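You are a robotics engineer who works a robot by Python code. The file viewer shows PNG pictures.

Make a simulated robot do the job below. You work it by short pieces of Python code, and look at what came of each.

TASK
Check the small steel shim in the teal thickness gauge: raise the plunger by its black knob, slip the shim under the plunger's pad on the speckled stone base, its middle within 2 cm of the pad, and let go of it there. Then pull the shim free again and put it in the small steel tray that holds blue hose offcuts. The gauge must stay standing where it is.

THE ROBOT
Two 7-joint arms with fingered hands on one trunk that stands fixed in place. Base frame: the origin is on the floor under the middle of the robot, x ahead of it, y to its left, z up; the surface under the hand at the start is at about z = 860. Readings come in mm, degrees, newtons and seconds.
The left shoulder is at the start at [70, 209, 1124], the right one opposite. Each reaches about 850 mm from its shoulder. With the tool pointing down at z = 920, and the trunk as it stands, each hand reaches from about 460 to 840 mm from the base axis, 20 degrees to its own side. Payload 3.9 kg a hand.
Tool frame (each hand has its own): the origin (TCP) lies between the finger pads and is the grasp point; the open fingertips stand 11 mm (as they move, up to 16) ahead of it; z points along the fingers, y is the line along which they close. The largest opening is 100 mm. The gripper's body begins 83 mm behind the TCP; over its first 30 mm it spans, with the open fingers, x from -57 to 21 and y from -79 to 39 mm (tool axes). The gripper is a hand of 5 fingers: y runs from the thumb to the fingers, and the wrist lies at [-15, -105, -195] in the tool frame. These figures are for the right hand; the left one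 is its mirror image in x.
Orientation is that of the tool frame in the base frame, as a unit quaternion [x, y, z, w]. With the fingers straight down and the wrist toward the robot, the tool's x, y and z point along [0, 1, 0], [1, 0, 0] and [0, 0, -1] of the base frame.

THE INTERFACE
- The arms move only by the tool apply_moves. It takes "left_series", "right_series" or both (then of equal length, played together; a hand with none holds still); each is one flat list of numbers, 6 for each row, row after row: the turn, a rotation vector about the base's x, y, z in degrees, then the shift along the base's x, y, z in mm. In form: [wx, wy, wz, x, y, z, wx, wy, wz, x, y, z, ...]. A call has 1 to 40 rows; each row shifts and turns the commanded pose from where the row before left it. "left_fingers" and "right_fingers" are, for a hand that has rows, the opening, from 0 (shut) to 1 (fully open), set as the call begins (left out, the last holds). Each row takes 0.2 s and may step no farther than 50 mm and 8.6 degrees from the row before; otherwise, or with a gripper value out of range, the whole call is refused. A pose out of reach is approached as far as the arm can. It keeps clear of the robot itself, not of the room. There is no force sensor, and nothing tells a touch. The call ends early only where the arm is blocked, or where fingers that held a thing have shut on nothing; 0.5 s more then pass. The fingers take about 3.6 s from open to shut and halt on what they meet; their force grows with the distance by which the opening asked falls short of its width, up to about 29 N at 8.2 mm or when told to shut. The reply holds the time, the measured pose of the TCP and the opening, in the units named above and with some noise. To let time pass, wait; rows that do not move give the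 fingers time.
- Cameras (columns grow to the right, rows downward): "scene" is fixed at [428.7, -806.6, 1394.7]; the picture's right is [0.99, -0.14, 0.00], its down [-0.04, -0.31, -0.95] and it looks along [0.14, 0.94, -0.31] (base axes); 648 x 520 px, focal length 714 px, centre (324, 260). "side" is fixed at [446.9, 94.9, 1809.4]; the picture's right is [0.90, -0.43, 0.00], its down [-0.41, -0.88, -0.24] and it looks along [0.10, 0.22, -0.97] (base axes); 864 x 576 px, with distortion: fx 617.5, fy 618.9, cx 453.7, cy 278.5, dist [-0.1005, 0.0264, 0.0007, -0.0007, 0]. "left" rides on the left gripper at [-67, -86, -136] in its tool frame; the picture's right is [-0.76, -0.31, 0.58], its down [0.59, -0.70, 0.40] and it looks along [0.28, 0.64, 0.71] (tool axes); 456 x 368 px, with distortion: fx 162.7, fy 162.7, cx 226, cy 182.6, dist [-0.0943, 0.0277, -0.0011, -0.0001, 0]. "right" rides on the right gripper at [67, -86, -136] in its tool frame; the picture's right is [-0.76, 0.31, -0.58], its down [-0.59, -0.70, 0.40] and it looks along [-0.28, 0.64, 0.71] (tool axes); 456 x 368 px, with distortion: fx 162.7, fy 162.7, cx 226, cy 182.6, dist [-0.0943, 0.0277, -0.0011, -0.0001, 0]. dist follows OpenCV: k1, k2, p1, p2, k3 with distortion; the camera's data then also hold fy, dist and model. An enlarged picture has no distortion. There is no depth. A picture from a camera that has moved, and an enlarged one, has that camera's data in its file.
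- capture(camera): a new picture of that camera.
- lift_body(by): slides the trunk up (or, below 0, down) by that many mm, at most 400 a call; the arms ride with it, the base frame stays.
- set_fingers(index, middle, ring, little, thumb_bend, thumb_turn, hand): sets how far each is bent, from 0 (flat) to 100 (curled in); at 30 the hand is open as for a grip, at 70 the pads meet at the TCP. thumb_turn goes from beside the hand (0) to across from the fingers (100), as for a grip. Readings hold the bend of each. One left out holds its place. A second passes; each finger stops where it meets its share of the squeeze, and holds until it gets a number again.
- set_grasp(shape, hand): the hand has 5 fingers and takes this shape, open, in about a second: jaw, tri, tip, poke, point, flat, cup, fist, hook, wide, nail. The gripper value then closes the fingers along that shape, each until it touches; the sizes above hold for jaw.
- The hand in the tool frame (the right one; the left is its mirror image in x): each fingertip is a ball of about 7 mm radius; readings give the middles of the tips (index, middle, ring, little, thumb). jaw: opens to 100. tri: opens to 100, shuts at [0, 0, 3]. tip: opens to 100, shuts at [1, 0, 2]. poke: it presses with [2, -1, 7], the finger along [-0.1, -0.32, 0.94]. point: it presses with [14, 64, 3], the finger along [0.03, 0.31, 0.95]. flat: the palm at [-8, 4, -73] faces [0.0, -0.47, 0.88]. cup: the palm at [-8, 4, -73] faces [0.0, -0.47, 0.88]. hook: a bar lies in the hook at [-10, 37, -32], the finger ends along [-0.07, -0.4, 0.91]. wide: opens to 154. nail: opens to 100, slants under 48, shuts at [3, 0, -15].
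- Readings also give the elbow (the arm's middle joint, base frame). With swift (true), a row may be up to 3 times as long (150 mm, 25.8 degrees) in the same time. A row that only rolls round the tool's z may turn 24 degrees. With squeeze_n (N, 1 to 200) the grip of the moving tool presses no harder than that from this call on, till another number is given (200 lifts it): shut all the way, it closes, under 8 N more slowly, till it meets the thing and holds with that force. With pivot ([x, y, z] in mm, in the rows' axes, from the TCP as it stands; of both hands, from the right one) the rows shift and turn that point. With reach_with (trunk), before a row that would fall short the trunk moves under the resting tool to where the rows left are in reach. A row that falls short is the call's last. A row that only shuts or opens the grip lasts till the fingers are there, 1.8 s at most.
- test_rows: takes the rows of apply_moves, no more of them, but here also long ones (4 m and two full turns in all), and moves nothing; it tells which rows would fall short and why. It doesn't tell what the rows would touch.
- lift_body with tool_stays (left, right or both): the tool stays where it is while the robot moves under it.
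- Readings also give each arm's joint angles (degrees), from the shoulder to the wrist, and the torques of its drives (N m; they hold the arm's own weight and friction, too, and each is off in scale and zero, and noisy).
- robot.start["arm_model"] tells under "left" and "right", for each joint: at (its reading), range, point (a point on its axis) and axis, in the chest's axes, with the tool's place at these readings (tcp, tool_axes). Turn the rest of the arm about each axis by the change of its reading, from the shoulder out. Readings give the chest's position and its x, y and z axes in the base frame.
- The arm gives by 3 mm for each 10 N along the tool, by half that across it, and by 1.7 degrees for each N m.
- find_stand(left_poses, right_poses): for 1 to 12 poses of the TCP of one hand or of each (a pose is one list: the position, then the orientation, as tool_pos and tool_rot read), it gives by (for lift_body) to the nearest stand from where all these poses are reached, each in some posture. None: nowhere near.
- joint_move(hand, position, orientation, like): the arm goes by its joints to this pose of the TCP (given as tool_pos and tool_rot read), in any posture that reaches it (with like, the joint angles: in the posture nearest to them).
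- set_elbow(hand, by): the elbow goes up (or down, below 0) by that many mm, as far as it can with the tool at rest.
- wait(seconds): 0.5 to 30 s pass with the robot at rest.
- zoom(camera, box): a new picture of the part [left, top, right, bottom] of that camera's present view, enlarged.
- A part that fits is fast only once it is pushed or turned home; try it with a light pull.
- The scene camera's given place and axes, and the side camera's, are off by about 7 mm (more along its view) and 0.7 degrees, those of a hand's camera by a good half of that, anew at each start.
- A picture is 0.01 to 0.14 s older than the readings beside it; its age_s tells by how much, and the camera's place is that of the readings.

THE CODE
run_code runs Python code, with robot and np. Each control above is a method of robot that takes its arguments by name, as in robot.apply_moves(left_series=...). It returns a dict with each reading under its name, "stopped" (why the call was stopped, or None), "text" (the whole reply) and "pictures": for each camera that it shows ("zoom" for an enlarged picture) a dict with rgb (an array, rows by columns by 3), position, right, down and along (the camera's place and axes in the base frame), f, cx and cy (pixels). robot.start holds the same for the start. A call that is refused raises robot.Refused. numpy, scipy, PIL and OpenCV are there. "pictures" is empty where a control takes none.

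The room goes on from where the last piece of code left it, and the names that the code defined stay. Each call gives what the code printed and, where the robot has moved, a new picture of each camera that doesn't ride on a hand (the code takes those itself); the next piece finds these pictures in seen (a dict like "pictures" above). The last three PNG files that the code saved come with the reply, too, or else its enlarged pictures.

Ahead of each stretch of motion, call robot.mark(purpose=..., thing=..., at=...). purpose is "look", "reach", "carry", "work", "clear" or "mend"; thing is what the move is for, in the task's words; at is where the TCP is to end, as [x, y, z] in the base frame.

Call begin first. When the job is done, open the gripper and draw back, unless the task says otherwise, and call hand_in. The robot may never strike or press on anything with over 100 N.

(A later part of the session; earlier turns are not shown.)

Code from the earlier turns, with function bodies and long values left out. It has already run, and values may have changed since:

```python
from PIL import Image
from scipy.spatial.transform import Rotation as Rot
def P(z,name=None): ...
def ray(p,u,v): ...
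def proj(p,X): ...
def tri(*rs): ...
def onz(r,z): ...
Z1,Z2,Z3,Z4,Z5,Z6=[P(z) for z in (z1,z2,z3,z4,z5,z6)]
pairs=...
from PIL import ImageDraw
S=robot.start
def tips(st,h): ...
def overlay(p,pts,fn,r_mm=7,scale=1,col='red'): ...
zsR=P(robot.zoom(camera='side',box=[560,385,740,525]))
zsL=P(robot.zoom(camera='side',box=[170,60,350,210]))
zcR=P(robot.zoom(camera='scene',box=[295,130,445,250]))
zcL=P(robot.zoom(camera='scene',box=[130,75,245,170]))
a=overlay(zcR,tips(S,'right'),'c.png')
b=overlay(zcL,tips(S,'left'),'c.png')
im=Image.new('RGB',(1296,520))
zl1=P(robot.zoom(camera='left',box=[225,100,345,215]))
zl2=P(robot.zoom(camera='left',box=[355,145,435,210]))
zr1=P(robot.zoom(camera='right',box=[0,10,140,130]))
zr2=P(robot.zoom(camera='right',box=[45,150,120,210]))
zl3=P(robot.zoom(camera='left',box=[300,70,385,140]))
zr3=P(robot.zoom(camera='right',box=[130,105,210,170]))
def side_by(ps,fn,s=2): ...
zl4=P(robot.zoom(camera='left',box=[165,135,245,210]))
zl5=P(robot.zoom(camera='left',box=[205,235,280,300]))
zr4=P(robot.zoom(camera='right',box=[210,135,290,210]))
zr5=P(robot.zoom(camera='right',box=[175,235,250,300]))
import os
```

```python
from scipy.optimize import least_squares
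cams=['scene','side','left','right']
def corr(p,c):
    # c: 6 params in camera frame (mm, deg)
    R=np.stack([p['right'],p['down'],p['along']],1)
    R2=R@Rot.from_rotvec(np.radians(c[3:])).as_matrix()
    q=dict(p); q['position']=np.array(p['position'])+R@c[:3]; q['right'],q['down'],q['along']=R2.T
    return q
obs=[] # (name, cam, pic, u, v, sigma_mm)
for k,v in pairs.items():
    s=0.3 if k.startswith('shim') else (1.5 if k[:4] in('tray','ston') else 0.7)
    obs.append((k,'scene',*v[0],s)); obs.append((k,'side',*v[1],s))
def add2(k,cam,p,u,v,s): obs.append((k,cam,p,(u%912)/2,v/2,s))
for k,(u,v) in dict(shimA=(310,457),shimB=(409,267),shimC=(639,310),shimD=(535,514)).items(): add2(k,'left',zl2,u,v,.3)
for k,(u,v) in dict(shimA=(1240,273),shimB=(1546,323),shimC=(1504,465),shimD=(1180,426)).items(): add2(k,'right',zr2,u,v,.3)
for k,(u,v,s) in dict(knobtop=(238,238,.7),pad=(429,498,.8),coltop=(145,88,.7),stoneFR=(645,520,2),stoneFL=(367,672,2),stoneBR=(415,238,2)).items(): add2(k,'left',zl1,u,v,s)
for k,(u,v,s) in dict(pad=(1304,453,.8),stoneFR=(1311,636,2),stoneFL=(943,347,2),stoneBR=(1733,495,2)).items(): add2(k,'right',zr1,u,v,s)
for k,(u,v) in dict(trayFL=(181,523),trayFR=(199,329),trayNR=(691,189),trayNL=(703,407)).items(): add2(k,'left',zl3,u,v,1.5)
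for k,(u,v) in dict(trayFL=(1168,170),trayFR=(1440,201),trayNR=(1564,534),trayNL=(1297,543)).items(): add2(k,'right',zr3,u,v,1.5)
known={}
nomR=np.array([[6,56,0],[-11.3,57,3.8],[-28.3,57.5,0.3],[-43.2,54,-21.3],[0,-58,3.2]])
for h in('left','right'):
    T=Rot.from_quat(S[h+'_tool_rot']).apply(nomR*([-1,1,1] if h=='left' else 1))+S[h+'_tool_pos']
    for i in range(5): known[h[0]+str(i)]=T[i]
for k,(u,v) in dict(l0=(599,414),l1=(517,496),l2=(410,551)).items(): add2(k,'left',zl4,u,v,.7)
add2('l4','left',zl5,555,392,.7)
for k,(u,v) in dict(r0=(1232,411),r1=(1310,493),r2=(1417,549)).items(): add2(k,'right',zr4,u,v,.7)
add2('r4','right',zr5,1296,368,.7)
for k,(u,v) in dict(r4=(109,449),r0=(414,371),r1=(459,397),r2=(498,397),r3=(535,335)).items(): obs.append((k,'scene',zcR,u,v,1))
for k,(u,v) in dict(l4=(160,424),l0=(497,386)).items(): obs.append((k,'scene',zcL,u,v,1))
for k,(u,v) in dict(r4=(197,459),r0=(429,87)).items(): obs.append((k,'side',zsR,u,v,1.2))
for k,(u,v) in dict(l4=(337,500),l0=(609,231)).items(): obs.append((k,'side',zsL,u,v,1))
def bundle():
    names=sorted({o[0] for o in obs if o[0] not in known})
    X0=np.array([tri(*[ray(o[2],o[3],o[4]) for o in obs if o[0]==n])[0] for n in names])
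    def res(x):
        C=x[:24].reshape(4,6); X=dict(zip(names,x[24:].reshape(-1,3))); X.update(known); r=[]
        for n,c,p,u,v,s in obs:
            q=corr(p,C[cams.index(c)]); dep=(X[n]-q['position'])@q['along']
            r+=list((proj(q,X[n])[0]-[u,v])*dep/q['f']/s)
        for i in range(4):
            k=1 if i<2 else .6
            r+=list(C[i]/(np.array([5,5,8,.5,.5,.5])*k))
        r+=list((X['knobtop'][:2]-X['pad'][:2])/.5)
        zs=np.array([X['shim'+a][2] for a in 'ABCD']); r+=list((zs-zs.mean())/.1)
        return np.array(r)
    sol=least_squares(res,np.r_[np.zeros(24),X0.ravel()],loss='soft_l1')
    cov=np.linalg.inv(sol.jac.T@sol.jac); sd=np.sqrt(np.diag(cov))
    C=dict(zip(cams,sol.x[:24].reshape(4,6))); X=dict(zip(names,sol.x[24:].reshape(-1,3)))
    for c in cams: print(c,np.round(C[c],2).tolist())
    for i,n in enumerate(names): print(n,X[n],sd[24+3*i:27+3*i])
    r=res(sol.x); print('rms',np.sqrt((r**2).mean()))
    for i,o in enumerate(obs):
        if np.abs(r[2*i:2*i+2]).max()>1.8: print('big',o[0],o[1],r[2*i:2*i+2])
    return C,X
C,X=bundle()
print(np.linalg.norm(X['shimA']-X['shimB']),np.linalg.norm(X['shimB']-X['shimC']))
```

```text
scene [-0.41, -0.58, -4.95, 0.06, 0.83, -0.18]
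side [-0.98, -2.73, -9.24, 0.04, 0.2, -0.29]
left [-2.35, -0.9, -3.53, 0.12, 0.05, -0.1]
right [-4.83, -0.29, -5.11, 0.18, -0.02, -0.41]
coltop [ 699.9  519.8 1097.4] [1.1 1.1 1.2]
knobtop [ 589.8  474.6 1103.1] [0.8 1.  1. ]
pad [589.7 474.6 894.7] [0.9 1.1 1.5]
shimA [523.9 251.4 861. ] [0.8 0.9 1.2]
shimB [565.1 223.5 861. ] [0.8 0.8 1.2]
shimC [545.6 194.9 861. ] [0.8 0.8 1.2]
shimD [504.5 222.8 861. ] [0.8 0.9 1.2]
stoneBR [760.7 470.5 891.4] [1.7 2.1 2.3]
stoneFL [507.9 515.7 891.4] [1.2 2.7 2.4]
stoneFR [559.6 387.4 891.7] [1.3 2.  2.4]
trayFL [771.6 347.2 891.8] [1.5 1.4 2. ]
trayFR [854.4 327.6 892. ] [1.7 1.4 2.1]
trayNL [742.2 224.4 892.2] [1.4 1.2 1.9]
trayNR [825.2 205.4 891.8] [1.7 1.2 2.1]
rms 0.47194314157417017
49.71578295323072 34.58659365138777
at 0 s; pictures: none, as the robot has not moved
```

```python
AM=S['arm_model']
def fk(h,q,chest=np.array([0,0,1124.3])):
    m=AM[h]; R=np.eye(3); t=np.zeros(3); pts=[]
    for i in range(7):
        p=np.array(m['point'][i]); a=np.array(m['axis'][i]); a/=np.linalg.norm(a)
        pts.append(R@p+t)
        Ri=Rot.from_rotvec(a*np.radians(q[i]-m['at'][i])).as_matrix()
        t=t+R@(p-Ri@p); R=R@Ri
    return R@np.array(m['tcp'])+t+chest, R@np.array(m['tool_axes']).T, np.array(pts)+chest
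for h in('left','right'):
    q=np.array(AM[h]['at'],float)
    for e in (2,5,10,15,20,25,30,40):
        q[3]=e; p,R,pts=fk(h,q); print(h,e,round(np.linalg.norm(pts[5]-pts[1]),1),R.T@(pts[5]-p))
zg1=P(robot.zoom(camera='scene',box=[262,188,342,268]))
zg2=P(robot.zoom(camera='side',box=[385,95,481,191]))
zg3=P(robot.zoom(camera='scene',box=[250,255,358,341]))
```

```text
left 2 626.0 [  15.  -105.2 -194.9]
left 5 627.1 [  15.  -105.2 -194.9]
left 10 627.9 [  15.  -105.2 -194.9]
left 15 627.5 [  15.  -105.2 -194.9]
left 20 626.0 [  15.  -105.2 -194.9]
left 25 623.2 [  15.  -105.2 -194.9]
left 30 619.3 [  15.  -105.2 -194.9]
left 40 607.9 [  15.  -105.2 -194.9]
right 2 626.0 [ -15.  -105.2 -194.9]
right 5 627.1 [ -15.  -105.2 -194.9]
right 10 627.9 [ -15.  -105.2 -194.9]
right 15 627.5 [ -15.  -105.2 -194.9]
right 20 625.9 [ -15.  -105.2 -194.9]
right 25 623.2 [ -15.  -105.2 -194.9]
right 30 619.3 [ -15.  -105.2 -194.9]
right 40 607.9 [ -15.  -105.2 -194.9]
at 0 s; pictures: 024_zoom.png, 025_zoom.png, 026_zoom.png
```

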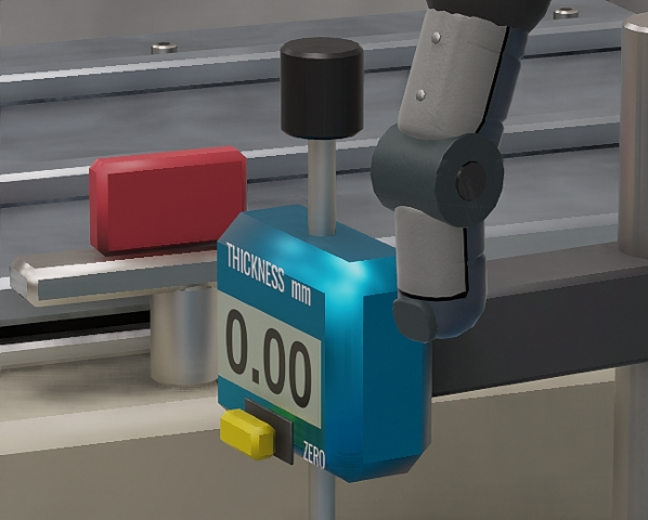

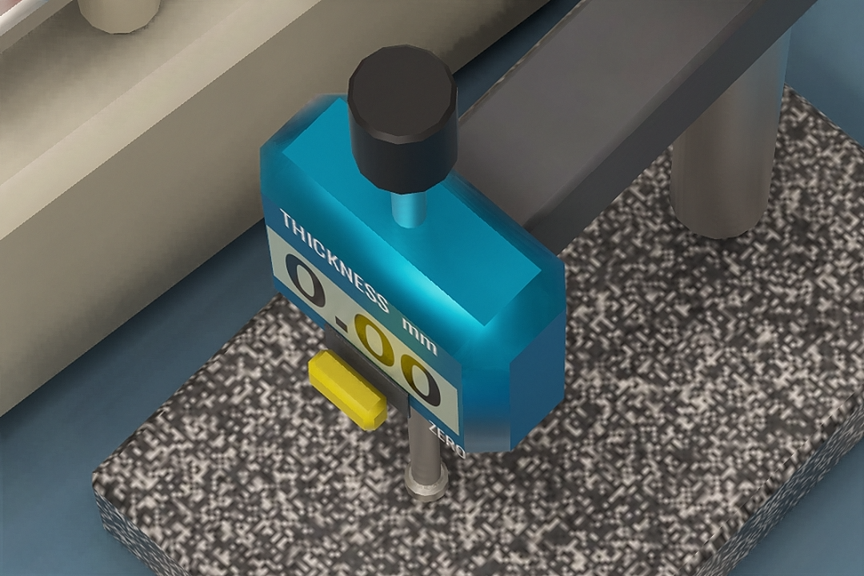

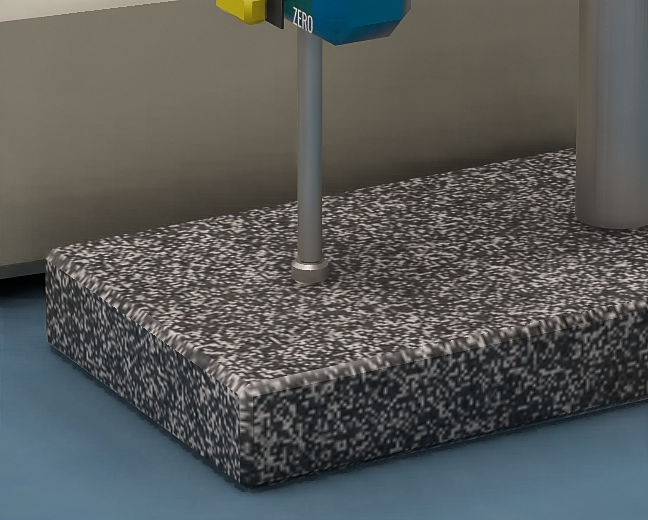

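```python
def cr_(cam,p,u,v): return ray(corr(p,C[cam]),u,v)
PAD=X['pad'].copy()
U=X['coltop']-X['knobtop'];U[2]=0;U/=np.linalg.norm(U);V=np.array([-U[1],U[0],0])
print('gauge yaw',np.degrees(np.arctan2(U[1],U[0])))
def G(p): d=np.array(p)-PAD; return np.array([d@U,d@V,p[2]])
def Gi(u,v,z): return np.array([*(PAD+u*U+v*V)[:2],z])
def onaxis(r):
    o,d=r; t=((PAD-o)[:2]@d[:2])/(d[:2]@d[:2]); return o+t*d
for n,(p,u,v) in dict(knobtop=(zg1,321,46),knobbot=(zg1,321,129),headtop=(zg1,322,233),padtop=(zg3,310,262),padbot=(zg3,310,278)).items():
    print(n,G(onaxis(cr_('scene',p,u,v))))
dep=(X['knobtop']-zg1['position'])@zg1['along']; print('knob d',83*dep/zg1['f'],'rod',27*dep/zg1['f'],'pad',38*((PAD-zg1['position'])@zg1['along'])/zg3['f'])
for n,(a,b) in dict(topFL=((zg1,243,212),(zg2,283,154)),topBL=((zg1,296,205),(zg2,337,97)),topFR=((zg1,345,262),(zg2,485,325)),
   sideFtop=((zg1,363,295),(zg2,511,360)),sideFbot=((zg1,365,464),(zg2,511,450)),frontLtop=((zg1,218,236),(zg2,263,198)),frontLbot=((zg1,219,402),(zg2,274,290)),
   btnL=((zg1,221,413),(zg2,309,364)),btnR=((zg1,253,433),(zg2,364,412)),
   machFRtop=((Z1,17,262),(Z2,77,338)),machFRbot=((Z1,20,388),(Z2,106,403)),redFtop=((Z1,143,123),(Z2,171,130)),redBtop=((Z1,207,119),(Z2,244,86)),clampF=((Z1,108,175),(Z2,150,197)),
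   stoneFRbot=((zg3,247,488),(Z2,375,537)),stoneFRtop=((zg3,247,384),(Z2,373,519))).items():
    p,e=tri(cr_('scene',*a),cr_('side',*b)); print(n,G(p),e)
for k in X: print(k,G(X[k]))
print('R shoulder',G([70,-208.8,1124]),'L',G([70,208.8,1124]))
```

```text
gauge yaw 22.34684775915976
knobtop [   0.1   -0.1 1103.3]
knobbot [   0.1   -0.  1079.1]
headtop [   0.2   -0.1 1048.3]
padtop [ -0.1   0.  898.9]
padbot [ -0.1   0.  893.3]
knob d 23.558863326641703 rod 7.663726624329228 pad 12.255622397412811
topFL [  -8.7   31.6 1048.4] [0.3, 0.3]
topBL [  10.3   32.9 1047.8] [0.1, 0.1]
topFR [  -9.6  -32.1 1048.7] [0.7, 0.7]
sideFtop [  -8.8  -40.1 1040.8] [0.3, 0.3]
sideFbot [ -8.7 -40.1 990.8] [0.2, 0.2]
frontLtop [ -18.2   29.6 1042.8] [0.3, 0.3]
frontLbot [-17.2  31.8 991.3] [0.4, 0.4]
btnL [-27.4  10.5 995.3] [0.2, 0.2]
btnR [-27.   -7.8 994.2] [0.0, 0.0]
machFRtop [-110.   120.6  959.5] [1.4, 1.4]
machFRbot [-111.7  118.9  868. ] [1.1, 1.1]
redFtop [  -4.7  132.2 1041.6] [0.1, 0.1]
redBtop [  41.8  122.4 1040.9] [0.7, 0.7]
clampF [ -32.7  129.5 1008.4] [1.1, 1.1]
stoneFRbot [-59.9 -67.2 858.7] [0.5, 0.5]
stoneFRtop [-59.7 -66.6 892.8] [0.2, 0.2]
coltop [ 119.1   -0.1 1097.4]
knobtop [   0.1   -0.1 1103.1]
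pad [  0.    0.  894.7]
shimA [-145.7 -181.4  861. ]
shimB [-118.2 -222.9  861. ]
shimC [-147.1 -241.9  861. ]
shimD [-174.5 -200.5  861. ]
stoneBR [156.6 -68.8 891.4]
stoneFL [-60.   69.1 891.4]
stoneFR [-61.  -69.2 891.7]
trayFL [ 119.8 -187.   891.8]
trayFR [ 188.9 -236.6  892. ]
trayNL [  45.9 -289.4  892.2]
trayNR [ 115.5 -338.5  891.8]
R shoulder [-740.5 -434.5 1124. ] L [-581.7  -48.2 1124. ]
at 0 s; pictures: none, as the robot has not moved
```

```python
SH=np.mean([X['shim'+a] for a in 'ABCD'],0)
ax=(X['shimB']-X['shimA']+X['shimC']-X['shimD']);ax[2]=0;ax/=np.linalg.norm(ax)
print(SH,np.degrees(np.arctan2(ax[1],ax[0])))
robot.mark(purpose='reach',thing='small steel shim',at=[float(v) for v in (SH-15*ax)])
st=robot.set_grasp(shape='nail',hand='left')
print(st['text'])
a=P(robot.zoom(camera='scene',box=[130,75,245,170]))
b=P(robot.zoom(camera='side',box=[120,50,345,230]))
c=P(robot.capture(camera='left'))
overlay(corr(a,C['scene']),tips(st,'left'),'a.png',scale=1.5);overlay(corr(b,C['side']),tips(st,'left'),'b.png');overlay(corr(c,C['left']),tips(st,'left'),'c.png',scale=2)
nailA,nailB,stN=a,b,st
```

```text
[534.8 223.1 861. ] -34.09466756912537
clock: 0.9
left_tool_pos: [389.2, 455.7, 1197.5]
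left_tool_rot: [0.524, 0.852, 0.0, -0.001]
left_finger_gap: 99.7
left_shape: nail
left_bend: [30.0, 90.0, 90.0, 91.0, 29.0, 98.0]
left_fingertips: [[-0.8, 55.5, -0.2], [9.6, -10.4, -30.2], [24.5, -15.0, -34.2], [34.9, -12.3, -41.2], [-0.2, -57.5, 3.5]]
left_joint angles: [151.3, 92.5, 79.8, 110.6, -43.8, -144.1, 92.8]
left_joint torques: [7.55, -12.67, 8.47, -2.64, -0.6, 0.13, 0.02]
left_elbow: [80.2, 497.0, 1135.9]
right_tool_pos: [599.6, 0.1, 1175.1]
right_tool_rot: [0.523, 0.852, 0.001, 0.0]
right_finger_gap: 100.0
right_shape: jaw
right_bend: [30.0, 30.0, 30.0, 30.0, 30.0, 98.0]
right_fingertips: [[5.9, 55.8, -0.6], [-11.8, 57.2, 3.7], [-28.2, 56.8, 0.9], [-43.3, 53.3, -21.4], [0.2, -58.6, 3.0]]
right_joint angles: [149.9, 12.5, 42.6, 77.1, -20.3, -59.4, 28.7]
right_joint torques: [14.61, 0.61, 3.8, -7.58, 0.02, 0.52, 0.14]
right_elbow: [231.2, -250.7, 1363.0]
trunk travel left (down, up): [-766.0, 74.0]
chest position: [0.8, -0.1, 1124.3]
chest axes: [[1.0, 0.0, 0.0], [0.0, 1.0, 0.0], [0.0, 0.0, 1.0]]
at 1 s; pictures: scene, side, a.png, b.png, c.png
```

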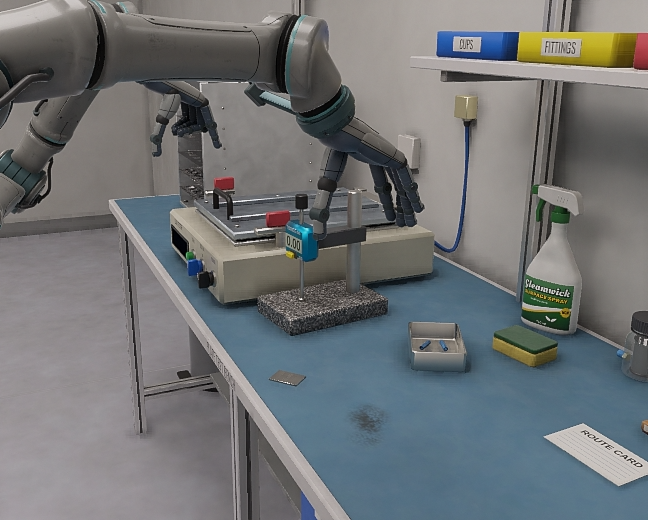

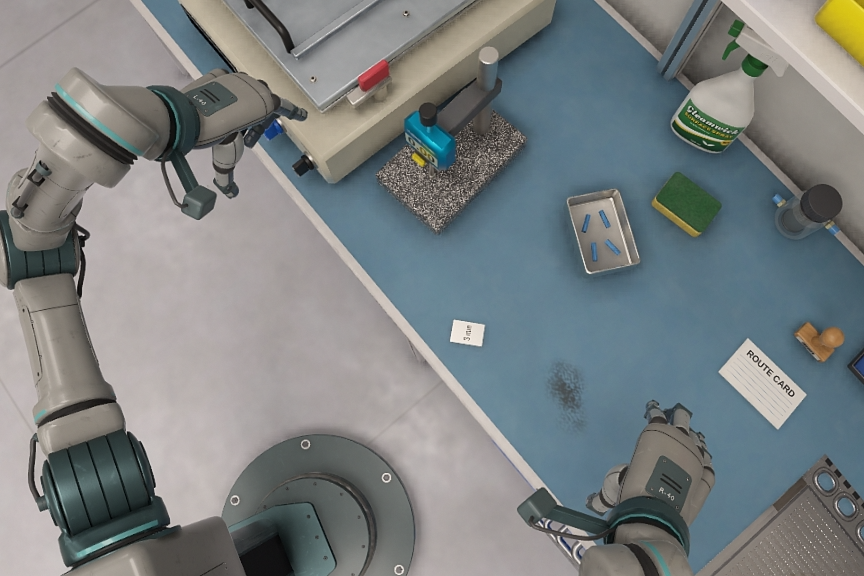

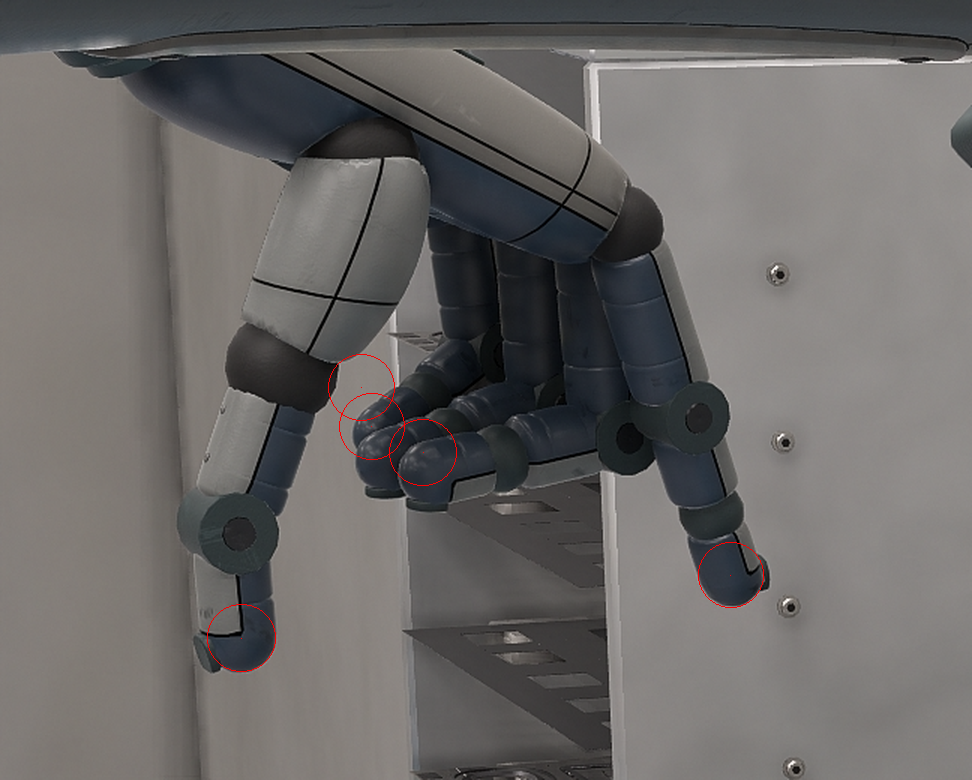

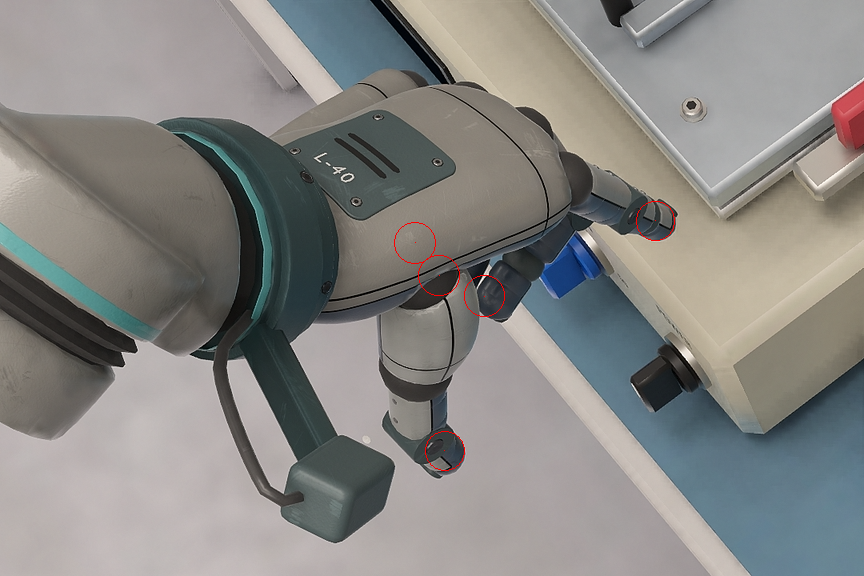

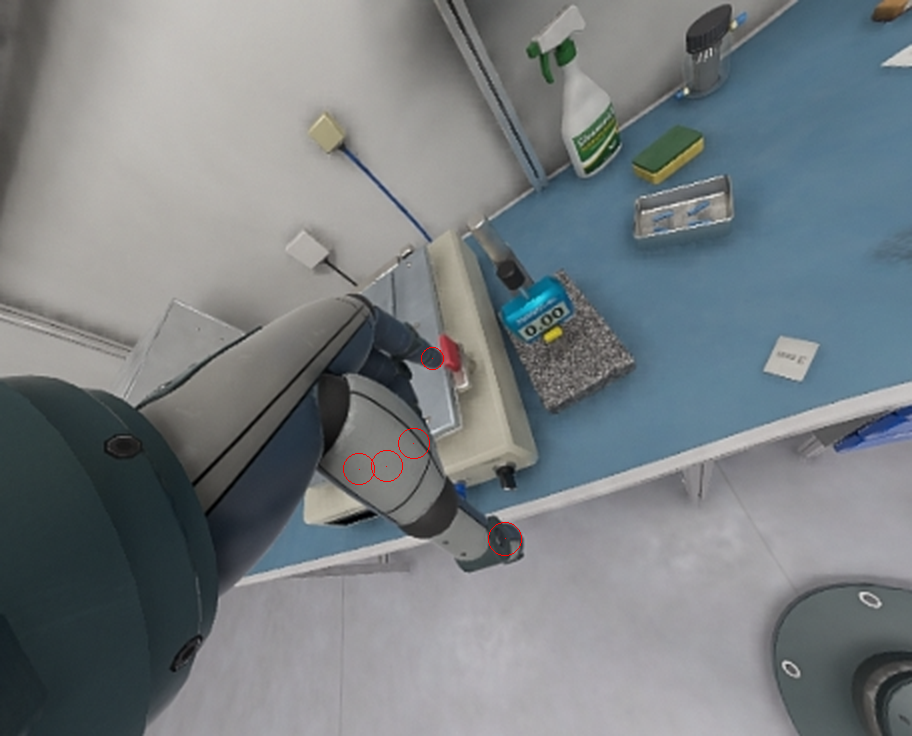

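```python
def totool(st,h,p): return Rot.from_quat(st[h+'_tool_rot']).inv().apply(np.array(p)-st[h+'_tool_pos'])
for n,(a_,b_) in dict(iMCP=((630,222),(566,177)),tbase=((365,170),(430,262)),tMCP=((281,365),(415,368)),iPIP=((699,417),(640,221)),tIP=((237,533),(436,445))).items():
    p,e=tri(cr_('scene',nailA,a_[0]/1.5,a_[1]/1.5),cr_('side',nailB,*b_)); print(n,totool(stN,'left',p),e)
p,e=tri(cr_('scene',zcR,458,143),cr_('side',zsR,655,368)); print('R lMCP',totool(S,'right',p),e)
# hand model (left tool frame), spheres
def caps(a,b,r0,r1=None,n=8):
    r1=r0 if r1 is None else r1
    return [(*(np.array(a)+(np.array(b)-np.array(a))*t),r0+(r1-r0)*t) for t in np.linspace(0,1,n)]
zR=P(robot.zoom(camera='scene',box=[225,5,445,240]))
zR2=P(robot.zoom(camera='side',box=[490,385,750,576]))
zL2=P(robot.zoom(camera='side',box=[0,50,345,290]))
```

```text
iMCP [-11.1  29.  -77.6] [0.6, 0.6]
tbase [ -4.2 -24.3 -89.9] [1.8, 1.8]
tMCP [ -3.4 -46.9 -52. ] [0.3, 0.3]
iPIP [-16.7  41.8 -36.8] [0.5, 0.5]
tIP [ -8.8 -60.2 -19.3] [0.4, 0.4]
R lMCP [-50.3  17.2 -78.8] [0.3, 0.3]
at 1 s; pictures: 032_zoom.png, 033_zoom.png, 034_zoom.png
```

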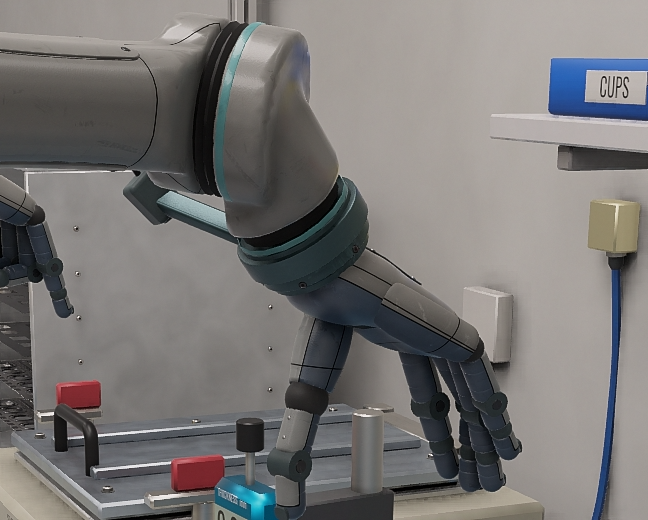

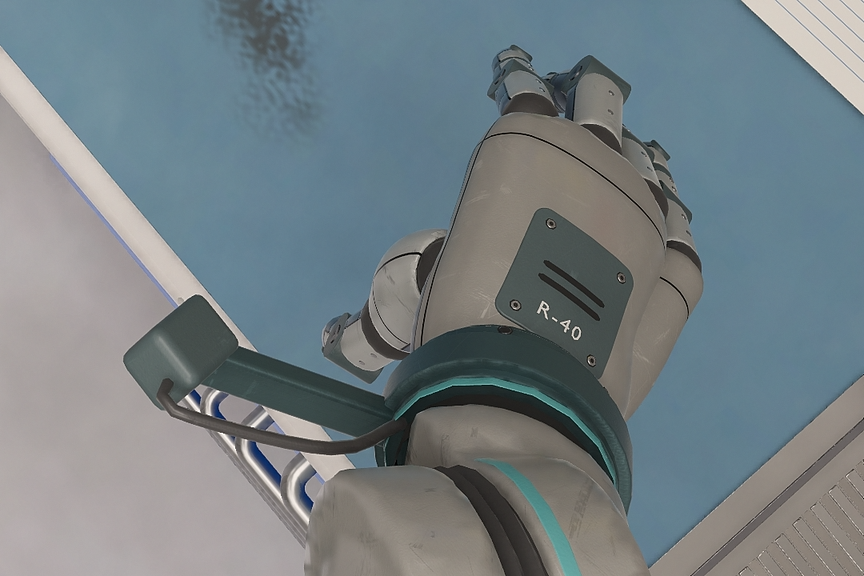

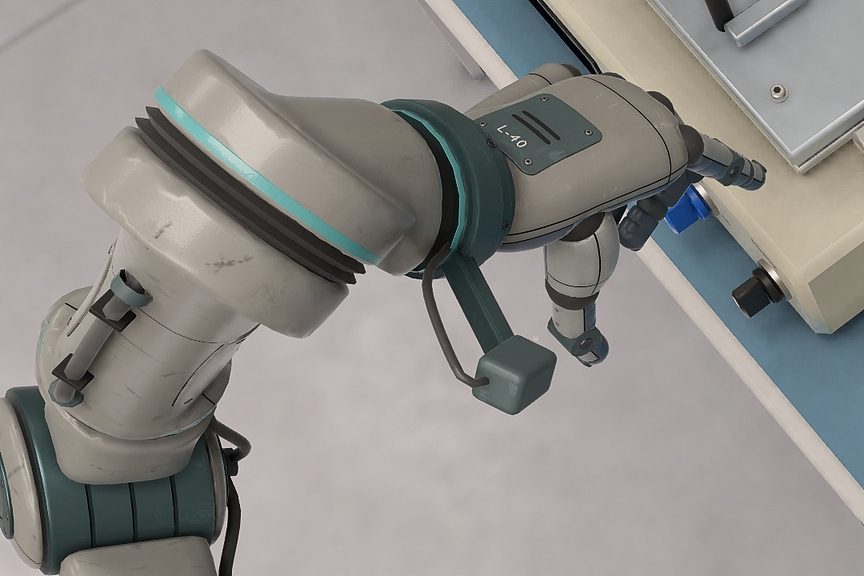

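```python
def body_model():  # left tool frame
    m={}
    palm=[]
    for x,(y1,z1) in zip((-9,3,15,28,40,46),((24,-80),(27,-79),(27,-79),(24,-80),(18,-81),(14,-81))):
        palm+=caps((x,y1,z1),(min(x,38),-40,-113),12,14,8)
    palm+=caps((4,10,-88),(4,-45,-116),16,21,6)+caps((26,10,-88),(26,-45,-116),16,21,6)
    m['palm']=palm+[(-11,29,-77.6,9.5),(10,33,-76,9.5),(30,28,-77,9.5),(49,18,-79,9)]
    axw=np.array([0,.6,.8]); e1=np.array([1.,0,0]); e2=np.cross(axw,e1); W=np.array([15,-105.2,-194.9])
    m['ring']=[(*(W+axw*83+28*(np.cos(t)*e1+np.sin(t)*e2)),15) for t in np.linspace(0,2*np.pi,16,endpoint=False)]
    m['wrist']=caps(W+axw*55,W,38,58,4)
    m['cam']=[(-72,-94,-146,21)]+caps((-60,-88,-146),(-20,-60,-132),10,10,5)
    return m
def left_model(gap=45):
    m=body_model(); h=gap/2+7
    m['index']=caps((-11,29,-77.6),(-7,40,-38),8.5,8.5,5)+[(-7,40,-38,12)]+caps((-7,40,-38),(0,h,0),8,7,6)
    m['thumb']=caps((-4,-24,-90),(-3,-38,-50),14,12,5)+caps((-3,-38,-50),(0,-h-8,-20),9,12,4)+caps((0,-h-8,-20),(0,-h,0),8,7,3)
    m['curled']=caps((10,33,-76),(10,33,-33),8.5,11,5)+caps((10,33,-33),(10,-10,-27),8,8,5)+caps((30,28,-77),(28,26,-36),8.5,11,5)+caps((28,26,-36),(24,-15,-28),8,8,5)+caps((49,18,-79),(43,17,-45),8.5,10,5)+caps((43,17,-45),(35,-12,-34),8,8,5)
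    return m
def right_flat():
    m={k:[(-x,y,z,r) for x,y,z,r in v] for k,v in body_model().items()}
    m['index']=caps((11,29,-77.6),(12,94.5,-26.5),9,7,9); m['middle']=caps((-10,33,-76),(-10,102,-22),9,7,9)
    m['rl']=caps((-30,28,-77),(-32,94,-26),9,7,9)+caps((-49,18,-79),(-54,70,-38),9,7,8)
    m['thumb']=caps((4,-24,-90),(28,12,-75),14,12,5)+caps((28,12,-75),(42,58,-48),11,8,6)
    return m
def place(m,p,R): return {k:np.c_[np.array(v)[:,:3]@R.T+p,np.array(v)[:,3]] for k,v in m.items()}
def sdbox(p,lo,hi):
    c=(np.array(lo)+hi)/2; h=(np.array(hi)-lo)/2; q=np.abs(p-c)-h
    return np.linalg.norm(np.maximum(q,0),axis=1)+np.minimum(q.max(1),0)
def sdcyl(p,c,r,z0,z1):
    q=np.c_[np.linalg.norm(p[:,:2]-c,axis=1)-r,np.abs(p[:,2]-(z0+z1)/2)-(z1-z0)/2]
    return np.linalg.norm(np.maximum(q,0),axis=1)+np.minimum(q.max(1),0)
def env(pw):
    g=np.c_[(pw-PAD)@U,(pw-PAD)@V,pw[:,2]]
    a=np.radians(-12); mm=np.c_[(g[:,:2]-[-116,120])@[np.cos(a),np.sin(a)],(g[:,:2]-[-116,120])@[-np.sin(a),np.cos(a)],g[:,2]]
    return dict(head=sdbox(g,(-18,-40,983),(18,40,1048)),btn=sdbox(g,(-28,-13,985),(-18,13,999)),arm=sdbox(g,(18,-18,1003),(140,18,1032)),col=sdcyl(g,(120,0),14,893,1098),
      mach=sdbox(mm,(0,0,858),(420,420,962)),mtop=sdbox(mm,(30,25,960),(380,400,1010)),clamp=sdbox(mm,(75,20,960),(165,50,1043)),mknob=sdbox(mm,(-35,35,880),(0,220,950)))
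def clear_env(mw):
    out={}
    for k,s in mw.items():
        for e,d in env(s[:,:3]).items():
            v=(d-s[:,3]).min()
            if e not in out or v<out[e][0]: out[e]=(round(float(v),1),k)
    return out
def clear_hh(a,b):
    best=(1e9,)
    for k,s in a.items():
        for j,t in b.items():
            d=(np.linalg.norm(s[:,None,:3]-t[None,:,:3],axis=2)-s[:,None,3]-t[None,:,3]).min()
            if d<best[0]: best=(round(float(d),1),k,j)
    return best
GY=np.degrees(np.arctan2(U[1],U[0]))
def Rleft(yaw,th):
    # yaw: direction of tool y in base; th: lean toward the little finger
    y=np.array([np.cos(np.radians(yaw)),np.sin(np.radians(yaw)),0]); z=np.array([0,0,-1.]); x=np.cross(y,z)
    return np.stack([x,y,z],1)@Rot.from_euler('y',-th,degrees=True).as_matrix()
def left_at(phi,th,d):
    R=Rleft(GY+phi,th); e=np.array([np.sin(np.radians(GY+phi)),-np.cos(np.radians(GY+phi)),0])
    p=Gi(0,0,900)-d*e; return p,R
for th in(15,20,25,30):
    for phi in(30,40,50,60,70,90):
        p,R=left_at(phi,th,31); c=clear_env(place(left_model(),p,R))
        print(th,phi,{k:v for k,v in c.items() if v[0]<25},'wrist',G(p+R@[15,-105,-195]),'cam',G(p+R@[-72,-94,-146]))
```

```text
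15 30 {'head': (-10.4, 'palm'), 'btn': (10.1, 'palm'), 'mach': (-1.0, 'palm'), 'mtop': (23.8, 'palm'), 'clamp': (18.8, 'palm')} wrist [-138.9   30.6 1084.5] cam [ -81.   -47.7 1059.7]
15 40 {'head': (-8.9, 'palm'), 'btn': (6.8, 'palm'), 'mach': (9.3, 'palm')} wrist [-142.1    6.  1084.5] cam [ -71.5  -61.  1059.7]
15 50 {'head': (-6.0, 'palm'), 'btn': (4.6, 'palm'), 'mach': (21.9, 'palm')} wrist [-141.   -18.8 1084.5] cam [ -59.8  -72.5 1059.7]
15 60 {'head': (-3.7, 'palm'), 'btn': (3.1, 'palm')} wrist [-135.6  -43.  1084.5] cam [ -46.3  -81.8 1059.7]
15 70 {'head': (1.9, 'palm'), 'btn': (2.4, 'palm')} wrist [-126.1  -65.8 1084.5] cam [ -31.4  -88.6 1059.7]
15 90 {'head': (13.2, 'palm'), 'btn': (4.1, 'palm')} wrist [ -96.  -105.  1084.5] cam [   0.8  -94.  1059.7]
20 30 {'head': (-3.0, 'palm'), 'btn': (18.4, 'palm'), 'mach': (-5.1, 'palm'), 'mtop': (20.0, 'palm'), 'clamp': (15.0, 'palm')} wrist [-146.8   44.3 1078.1] cam [ -88.   -35.5 1061.8]
20 40 {'head': (-2.5, 'palm'), 'btn': (15.3, 'palm'), 'mach': (6.0, 'palm')} wrist [-152.3   18.1 1078.1] cam [ -80.5  -50.3 1061.8]
20 50 {'head': (0.5, 'palm'), 'btn': (12.5, 'palm'), 'mach': (18.9, 'palm')} wrist [-153.1   -8.6 1078.1] cam [ -70.6  -63.5 1061.8]
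20 60 {'head': (3.2, 'palm'), 'btn': (11.1, 'palm')} wrist [-149.3  -35.  1078.1] cam [ -58.5  -74.8 1061.8]
20 70 {'head': (8.4, 'palm'), 'btn': (10.0, 'palm')} wrist [-141.   -60.4 1078.1] cam [ -44.6  -83.8 1061.8]
20 90 {'head': (20.3, 'palm'), 'btn': (11.4, 'palm')} wrist [-111.8 -105.  1078.1] cam [ -13.3  -94.  1061.8]
25 30 {'head': (4.5, 'palm'), 'mach': (-8.6, 'palm'), 'mtop': (18.0, 'palm'), 'clamp': (13.2, 'palm')} wrist [-154.4   57.5 1070.4] cam [ -95.1  -23.2 1062.7]
25 40 {'head': (4.6, 'palm'), 'btn': (23.1, 'palm'), 'mach': (3.1, 'palm')} wrist [-162.1   29.8 1070.4] cam [ -89.7  -39.4 1062.7]
25 50 {'head': (7.1, 'palm'), 'btn': (20.3, 'palm'), 'mach': (16.4, 'palm')} wrist [-164.8    1.2 1070.4] cam [ -81.4  -54.4 1062.7]
25 60 {'head': (10.2, 'palm'), 'btn': (18.5, 'palm')} wrist [-162.5  -27.4 1070.4] cam [ -70.8  -67.7 1062.7]
25 70 {'head': (15.2, 'palm'), 'btn': (17.5, 'palm')} wrist [-155.3  -55.2 1070.4] cam [ -57.9  -78.9 1062.7]
25 90 {'btn': (18.7, 'palm')} wrist [-127.  -105.  1070.4] cam [ -27.4  -94.  1062.7]
30 30 {'head': (11.8, 'palm'), 'mach': (-11.7, 'palm'), 'mtop': (17.1, 'palm'), 'clamp': (12.4, 'palm')} wrist [-161.7   70.  1061.4] cam [-102.2  -10.9 1062.4]
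30 40 {'head': (11.8, 'palm'), 'mach': (0.5, 'palm'), 'clamp': (24.0, 'palm')} wrist [-171.4   40.9 1061.4] cam [ -98.8  -28.5 1062.4]
30 50 {'head': (13.9, 'palm'), 'mach': (14.2, 'palm')} wrist [-175.9   10.5 1061.4] cam [ -92.3  -45.2 1062.4]
30 60 {'head': (17.2, 'palm')} wrist [-175.   -20.2 1061.4] cam [ -83.1  -60.6 1062.4]
30 70 {'head': (22.0, 'palm'), 'btn': (24.8, 'palm')} wrist [-168.9  -50.3 1061.4] cam [ -71.3  -74.1 1062.4]
30 90 {} wrist [-141.5 -105.  1061.4] cam [ -41.6  -94.  1062.4]
at 1 s; pictures: none, as the robot has not moved
```

```python
def pose(st,h): return np.array(st[h+'_tool_pos'],float),Rot.from_quat(st[h+'_tool_rot']).as_matrix()
def row(p0,R0,p1,R1): return list(Rot.from_matrix(R1@R0.T).as_rotvec(degrees=True))+list(np.array(p1)-p0)
WR=np.array([-15,-105.2,-194.9]); FORK=np.array([1,97,-25.])
def Rright(az,slope,roll,pt=FORK):
    # wrist->pt line along azimuth az, sloping down by slope; palm down, roll>0 lifts the thumb side
    a=(pt-WR)/np.linalg.norm(pt-WR); xs=np.array([1.,0,0]); xs-=a*(xs@a); xs/=np.linalg.norm(xs)
    T=np.stack([a,xs,np.cross(a,xs)],1)
    return Rot.from_euler('ZYX',[az,slope,roll],degrees=True).as_matrix()@T.T
SHR=np.array([70.8,-208.9,1124.3])
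p0,R0=pose(st,'right')
for az,sl,ro in[(53,4,0),(58,12,0),(63,12,0),(66,15,0),(68,17,0),(70,18,0),(72,18,0)]:
    R=Rright(az,sl,ro); p=Gi(0,0,1070)-R@FORK
    r=robot.test_rows(right_series=[float(v) for v in row(p0,R0,p,R)])
    print(az,sl,ro,p,round(np.linalg.norm(p+R@WR-SHR),1),r['text'])
```

```text
53 4 0 [549.3 425.2 992.7] 595.3 right hand would fall short: row 1 (row 1: the arm would meet the robot's body; short by 15.0 mm and 1.0 degrees; no clear posture reaches the last pose from here; with reach_with the robot looks for a place from which the rows are in reach)
right fingertips at the last pose, as now bent (base frame): [[573.0, 463.0, 1025.0], [589.0, 455.0, 1023.0], [600.0, 442.0, 1026.0], [601.0, 420.0, 1041.0], [520.0, 390.0, 956.0]]
58 12 0 [ 548.4  413.3 1002.3] 600.8 right hand would fall short: row 1 (row 1: joint 2 at its end (1 is at the shoulder); short by 22.0 mm and 2.0 degrees; no clear posture reaches the last pose from here; it does with the tool turned by [12.0, -9.0, 0.0] degrees about the base axes; with reach_with the robot looks for a place from which the rows are in reach)
right fingertips at the last pose, as now bent (base frame): [[571.0, 456.0, 1028.0], [587.0, 449.0, 1025.0], [600.0, 438.0, 1029.0], [604.0, 418.0, 1046.0], [519.0, 372.0, 972.0]]
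63 12 0 [ 553.9  409.9 1002.3] 605.1 right hand would fall short: row 1 (row 1: joint 2 at its end (1 is at the shoulder); short by 11.0 mm and 1.0 degrees; no clear posture reaches the last pose from here; it does with the tool turned by [26.0, -15.0, 0.0] degrees about the base axes; with reach_with the robot looks for a place from which the rows are in reach)
right fingertips at the last pose, as now bent (base frame): [[573.0, 455.0, 1028.0], [589.0, 449.0, 1025.0], [603.0, 439.0, 1029.0], [609.0, 420.0, 1046.0], [529.0, 366.0, 972.0]]
66 15 0 [ 556.   405.  1006.3] 612.3 right hand would fall short: row 1 (row 1: joint 2 at its end (1 is at the shoulder); short by 25.0 mm and 2.0 degrees; no clear posture reaches the last pose from here; it does with the tool turned by [27.0, -14.0, 0.0] degrees about the base axes; with reach_with the robot looks for a place from which the rows are in reach)
right fingertips at the last pose, as now bent (base frame): [[573.0, 452.0, 1029.0], [590.0, 447.0, 1027.0], [604.0, 438.0, 1030.0], [611.0, 420.0, 1048.0], [532.0, 359.0, 979.0]]
68 17 0 [ 557.6  401.9 1009. ] 618.0 right hand would fall short: row 1 (row 1: joint 2 at its end (1 is at the shoulder); short by 25.0 mm and 2.0 degrees; no clear posture reaches the last pose from here; it does with the tool turned by [27.0, -13.0, 1.0] degrees about the base axes; with reach_with the robot looks for a place from which the rows are in reach)
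right fingertips at the last pose, as now bent (base frame): [[573.0, 450.0, 1030.0], [590.0, 446.0, 1027.0], [605.0, 437.0, 1031.0], [613.0, 420.0, 1049.0], [535.0, 354.0, 983.0]]
70 18 0 [ 559.8  399.8 1010.4] 622.8 right hand would fall short: row 1 (row 1: joint 2 at its end (1 is at the shoulder); short by 37.0 mm and 4.0 degrees; no clear posture reaches the last pose from here; it does with the tool turned by [28.0, -12.0, 1.0] degrees about the base axes; with reach_with the robot looks for a place from which the rows are in reach)
right fingertips at the last pose, as now bent (base frame): [[574.0, 449.0, 1031.0], [591.0, 445.0, 1028.0], [606.0, 437.0, 1032.0], [615.0, 420.0, 1050.0], [539.0, 351.0, 986.0]]
72 18 0 [ 562.4  398.8 1010.4] 626.6 right hand would fall short: row 1 (row 1: the arm would meet the robot's body; short by 49.0 mm and 5.0 degrees; no clear posture reaches the last pose from here; it does with the tool turned by [13.0, -26.0, -8.0] degrees about the base axes; with reach_with the robot looks for a place from which the rows are in reach)
right fingertips at the last pose, as now bent (base frame): [[575.0, 448.0, 1031.0], [592.0, 445.0, 1028.0], [607.0, 438.0, 1032.0], [616.0, 421.0, 1050.0], [543.0, 349.0, 986.0]]
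at 1 s; pictures: scene, side
```

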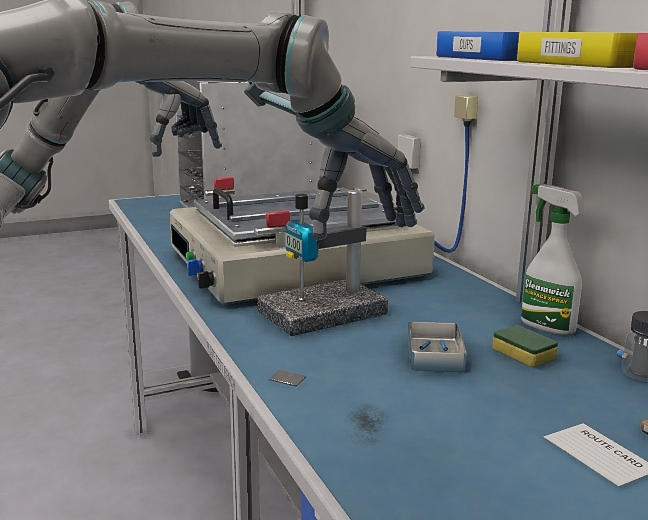

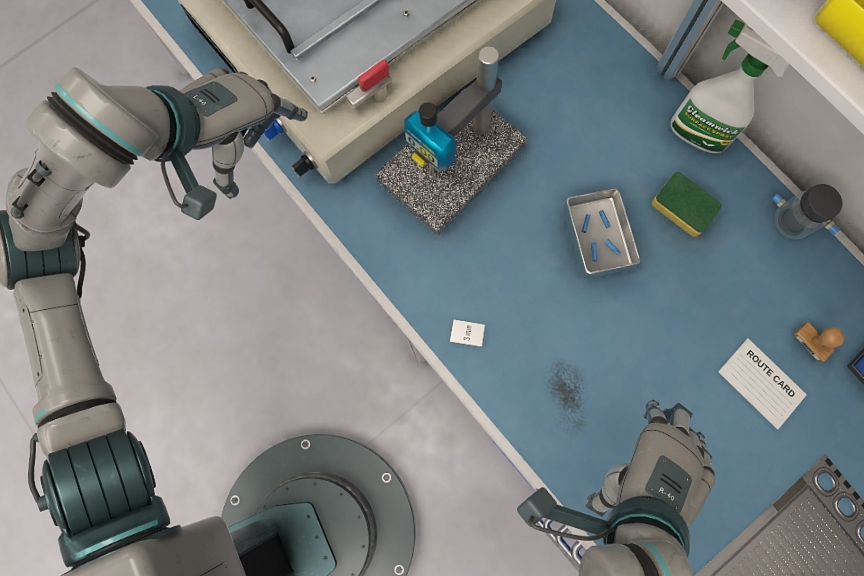

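```python
from scipy.optimize import minimize
MT=np.array([-10,102,-22.])
def best_reach(target,dz,j2min=-23):
    ch=np.array([.8,-.1,1124.3+dz]); rg=np.array(AM['right']['range']); rg[1,0]=j2min; best=None
    for s in range(12):
        rs=np.random.RandomState(s); q0=np.array([90,-20,rs.uniform(-140,140),40,rs.uniform(-150,150),rs.uniform(-40,40),rs.uniform(-150,150)])
        far=target+np.array([.4,.9,0])*60
        f=lambda q:(lambda p,R,_:np.linalg.norm(p+R@MT-far))(*fk('right',q,ch))
        r=minimize(f,q0,bounds=rg)
        if best is None or r.fun<best.fun: best=r
    p,R,pts=fk('right',best.x,ch); d=p+R@MT-pts[5]
    return round(59.1-best.fun,1),best.x,pts[3],round(np.degrees(np.arctan2(d[1],d[0])),1),round(np.degrees(np.arcsin(-d[2]/np.linalg.norm(d))),1)
for n,t,dz in[('knob axis',Gi(0,0,1072),0),('front',Gi(-43,0,900),0),('front',Gi(-43,0,900),-100),('front',Gi(-43,0,900),-150),('110',Gi(-40,-15,900),0),('110',Gi(-40,-15,900),-100),('diag',Gi(-31,-30,900),0)]:
    print(n,dz,*best_reach(t,dz))
```

```text
knob axis 0 2.3 [  84.5  -23.    90.    46.    17.8   20.4 -171.9] [ 323.3  -69.  1099.9] 64.1 2.4
front 0 14.4 [  66.   -23.    90.    44.9   17.7   20.5 -172. ] [ 302.5  -69.  1021. ] 65.0 10.7
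front -100 28.6 [  76.1  -23.    90.    47.5   17.9   20.4 -171.9] [317.  -69.  963.4] 66.1 5.7
front -150 32.6 [  81.6  -23.    90.    48.3   17.6   20.5 -172. ] [321.7 -69.  937.2] 66.5 3.3
110 0 22.1 [  66.3  -23.    90.    43.8   17.6   20.5 -172. ] [ 303.1  -69.  1022.4] 63.8 10.9
110 -100 36.7 [  76.3  -23.    90.    46.4   17.6   20.5 -172. ] [317.3 -69.  964.4] 65.0 5.8
diag 0 25.0 [  66.9  -23.    90.    42.3   17.6   20.5 -172. ] [ 304.1  -69.  1024.7] 62.3 11.2
at 1 s; pictures: none, as the robot has not moved
```

```python
def interp(p0,R0,p1,R1,n):
    rv=Rot.from_matrix(R1@R0.T).as_rotvec()
    return [(p0+(p1-p0)*t,Rot.from_rotvec(rv*t).as_matrix()@R0) for t in np.arange(1,n+1)/n]
def rows_of(p,R,ps):
    out=[]
    for q,Q in ps: out+=row(p,R,q,Q); p,R=q,Q
    return [float(v) for v in out]
def tst(h,ps,s=None):
    p,R=pose(s or st,h); r=robot.test_rows(**{h+'_series':rows_of(p,R,ps)}); return r['text'].split('\n')[0][:330]
p0,R0=pose(st,'right')
for nm,t in[('front',Gi(-40,0,900)),('110',Gi(-38,-14,900))]:
  for dz in(0,60,120):
    for az,sl in[(64,12),(64,18),(64,24)]:
        R=Rright(az,sl,0,MT); p=t+[0,0,dz]-R@MT
        print(nm,dz,az,sl,tst('right',interp(p0,R0,p,R,6)))
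p0,R0=pose(st,'left')
for phi,th in[(90,0),(90,15),(110,0),(110,15),(130,15)]:
    p,R=left_at(phi,th,48); Rp=Rleft(55.9,th); pp=SH-14*ax+[0,0,4]
    print(phi,th,tst('left',[(pp+[0,0,60],Rp),(pp,Rp),(pp+[0,0,70],Rp),(p+[0,0,30],R),(p,R)]))
```

```text
front 0 64 12 every row is in reach
front 0 64 18 every row is in reach
front 0 64 24 every row is in reach
front 60 64 12 every row is in reach
front 60 64 18 every row is in reach
front 60 64 24 every row is in reach
front 120 64 12 every row is in reach
front 120 64 18 every row is in reach
front 120 64 24 every row is in reach
110 0 64 12 every row is in reach
110 0 64 18 every row is in reach
110 0 64 24 every row is in reach
110 60 64 12 every row is in reach
110 60 64 18 every row is in reach
110 60 64 24 every row is in reach
110 120 64 12 every row is in reach
110 120 64 18 every row is in reach
110 120 64 24 every row is in reach
90 0 every row is in reach
90 15 every row is in reach
110 0 every row is in reach
110 15 every row is in reach
130 15 every row is in reach
at 1 s; pictures: scene, side
```

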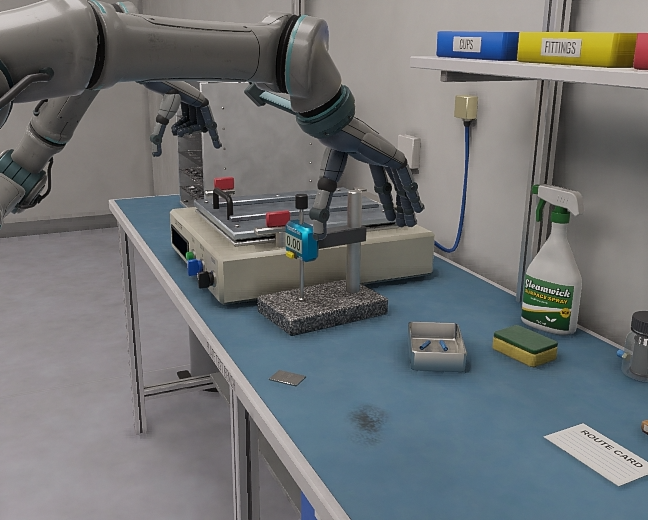

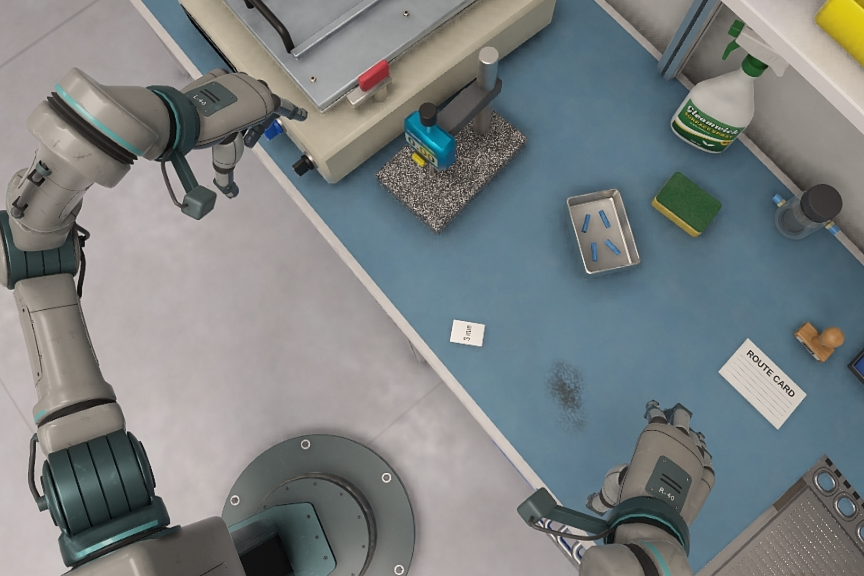

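```python
from scipy.interpolate import BSpline
cmd={h:pose(st,h) for h in('left','right')}
def path(h,wps,vmax=42,wmax=7.5,n=None,ease=0.6):
    # smooth path from the commanded pose through control poses wps (corners rounded)
    pts=[cmd[h]]+list(wps); Rr=pts[0][1]
    ctl=np.array([np.r_[p,Rot.from_matrix(R@Rr.T).as_rotvec(degrees=True)] for p,R in pts])
    k=min(2,len(ctl)-1); kn=np.r_[[0]*k,np.linspace(0,1,len(ctl)-k+1),[1]*k]
    D=BSpline(kn,ctl,k)(np.linspace(0,1,801)); dd=np.diff(D,axis=0)
    cost=np.r_[0,np.cumsum(np.maximum(np.linalg.norm(dd[:,:3],axis=1)/vmax,np.linalg.norm(dd[:,3:],axis=1)/wmax)+1e-9)]
    if n is None: n=max(1,int(np.ceil(cost[-1]*(1+.5*ease))))
    t=np.arange(1,n+1)/n; s=((1-ease)*t+ease*(3*t*t-2*t**3))*cost[-1]
    Q=np.stack([np.interp(s,cost,D[:,i]) for i in range(6)],1)
    return [(q[:3],Rot.from_rotvec(q[3:],degrees=True).as_matrix()@Rr) for q in Q]
def show(s,hs=('left','right')):
    print('t',s['clock'],'stopped',s['stopped'],'chest',s['chest position'])
    for h in hs:
        p,R=pose(s,h); print(h,'pos',p,'err',p-cmd[h][0],'rot err',Rot.from_matrix(R@cmd[h][1].T).as_rotvec(degrees=True),'gap',s[h+'_finger_gap'],'bend',s[h+'_bend'])
        print('  tips',s[h+'_fingertips']);print('  q',s[h+'_joint angles'],'tau',s[h+'_joint torques'],'elbow',s[h+'_elbow'])
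def go(left=None,right=None,**kw):
    global st
    a=dict(kw)
    for h,ps in(('left',left),('right',right)):
        if ps is not None: a[h+'_series']=rows_of(*cmd[h],ps)
    st=robot.apply_moves(**a)
    for h,ps in(('left',left),('right',right)):
        if ps is not None: cmd[h]=ps[-1]
    extra=[l for l in st['text'].split('\n') if not l.startswith(('left_','right_','clock','trunk travel','chest'))]
    if extra: print(extra)
    show(st,[h for h,ps in(('left',left),('right',right)) if ps is not None]); return st
def chk(h,ps,m):
    w={}
    for p,R in ps:
        for k,v in clear_env(place(m,p,R)).items():
            if k not in w or v[0]<w[k][0]: w[k]=v
    print(len(ps),'rows;',{k:v for k,v in w.items() if v[0]<60},robot.test_rows(**{h+'_series':rows_of(*cmd[h],ps)})['text'].split('\n')[0])
Rp=Rleft(55.9,20); pp=SH-14*ax
ps=path('left',[(pp+[0,0,110],Rp),(np.array([pp[0],pp[1],885]),Rp)])
chk('left',ps,left_model(100))
go(left=ps,left_fingers=0.45)
print(tips(st,'left'))
```

```text
13 rows; {} every row is in reach
["left joints allow a turn about the tool's z of: [70.0, -10.0]"]
t 4.0 stopped None chest [0.1, 0.1, 1123.6]
left pos [522.5 230.2 885.2] err [-0.7 -0.8  0.2] rot err [ 0.2 -0.1 -0.2] gap 44.6 bend [61.0, 91.0, 94.0, 96.0, 42.0, 100.0]
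  tips [[-2.5, 29.9, -14.8], [9.2, -11.5, -32.2], [23.7, -17.0, -41.3], [34.2, -16.0, -49.6], [-1.1, -30.2, -12.3]]
  q [115.8, 62.5, 51.5, 127.6, -105.0, -92.5, 163.2] tau [14.11, -3.47, 10.53, -2.04, -0.87, -0.43, -0.02] elbow [213.7, 454.8, 1176.7]
[[537.1 256.4 900.1]
 [499.7 231.7 912.3]
 [482.8 236.6 915.9]
 [472.9 244.5 920.1]
 [502.8 207.  897. ]]
at 4 s; pictures: scene, side
```

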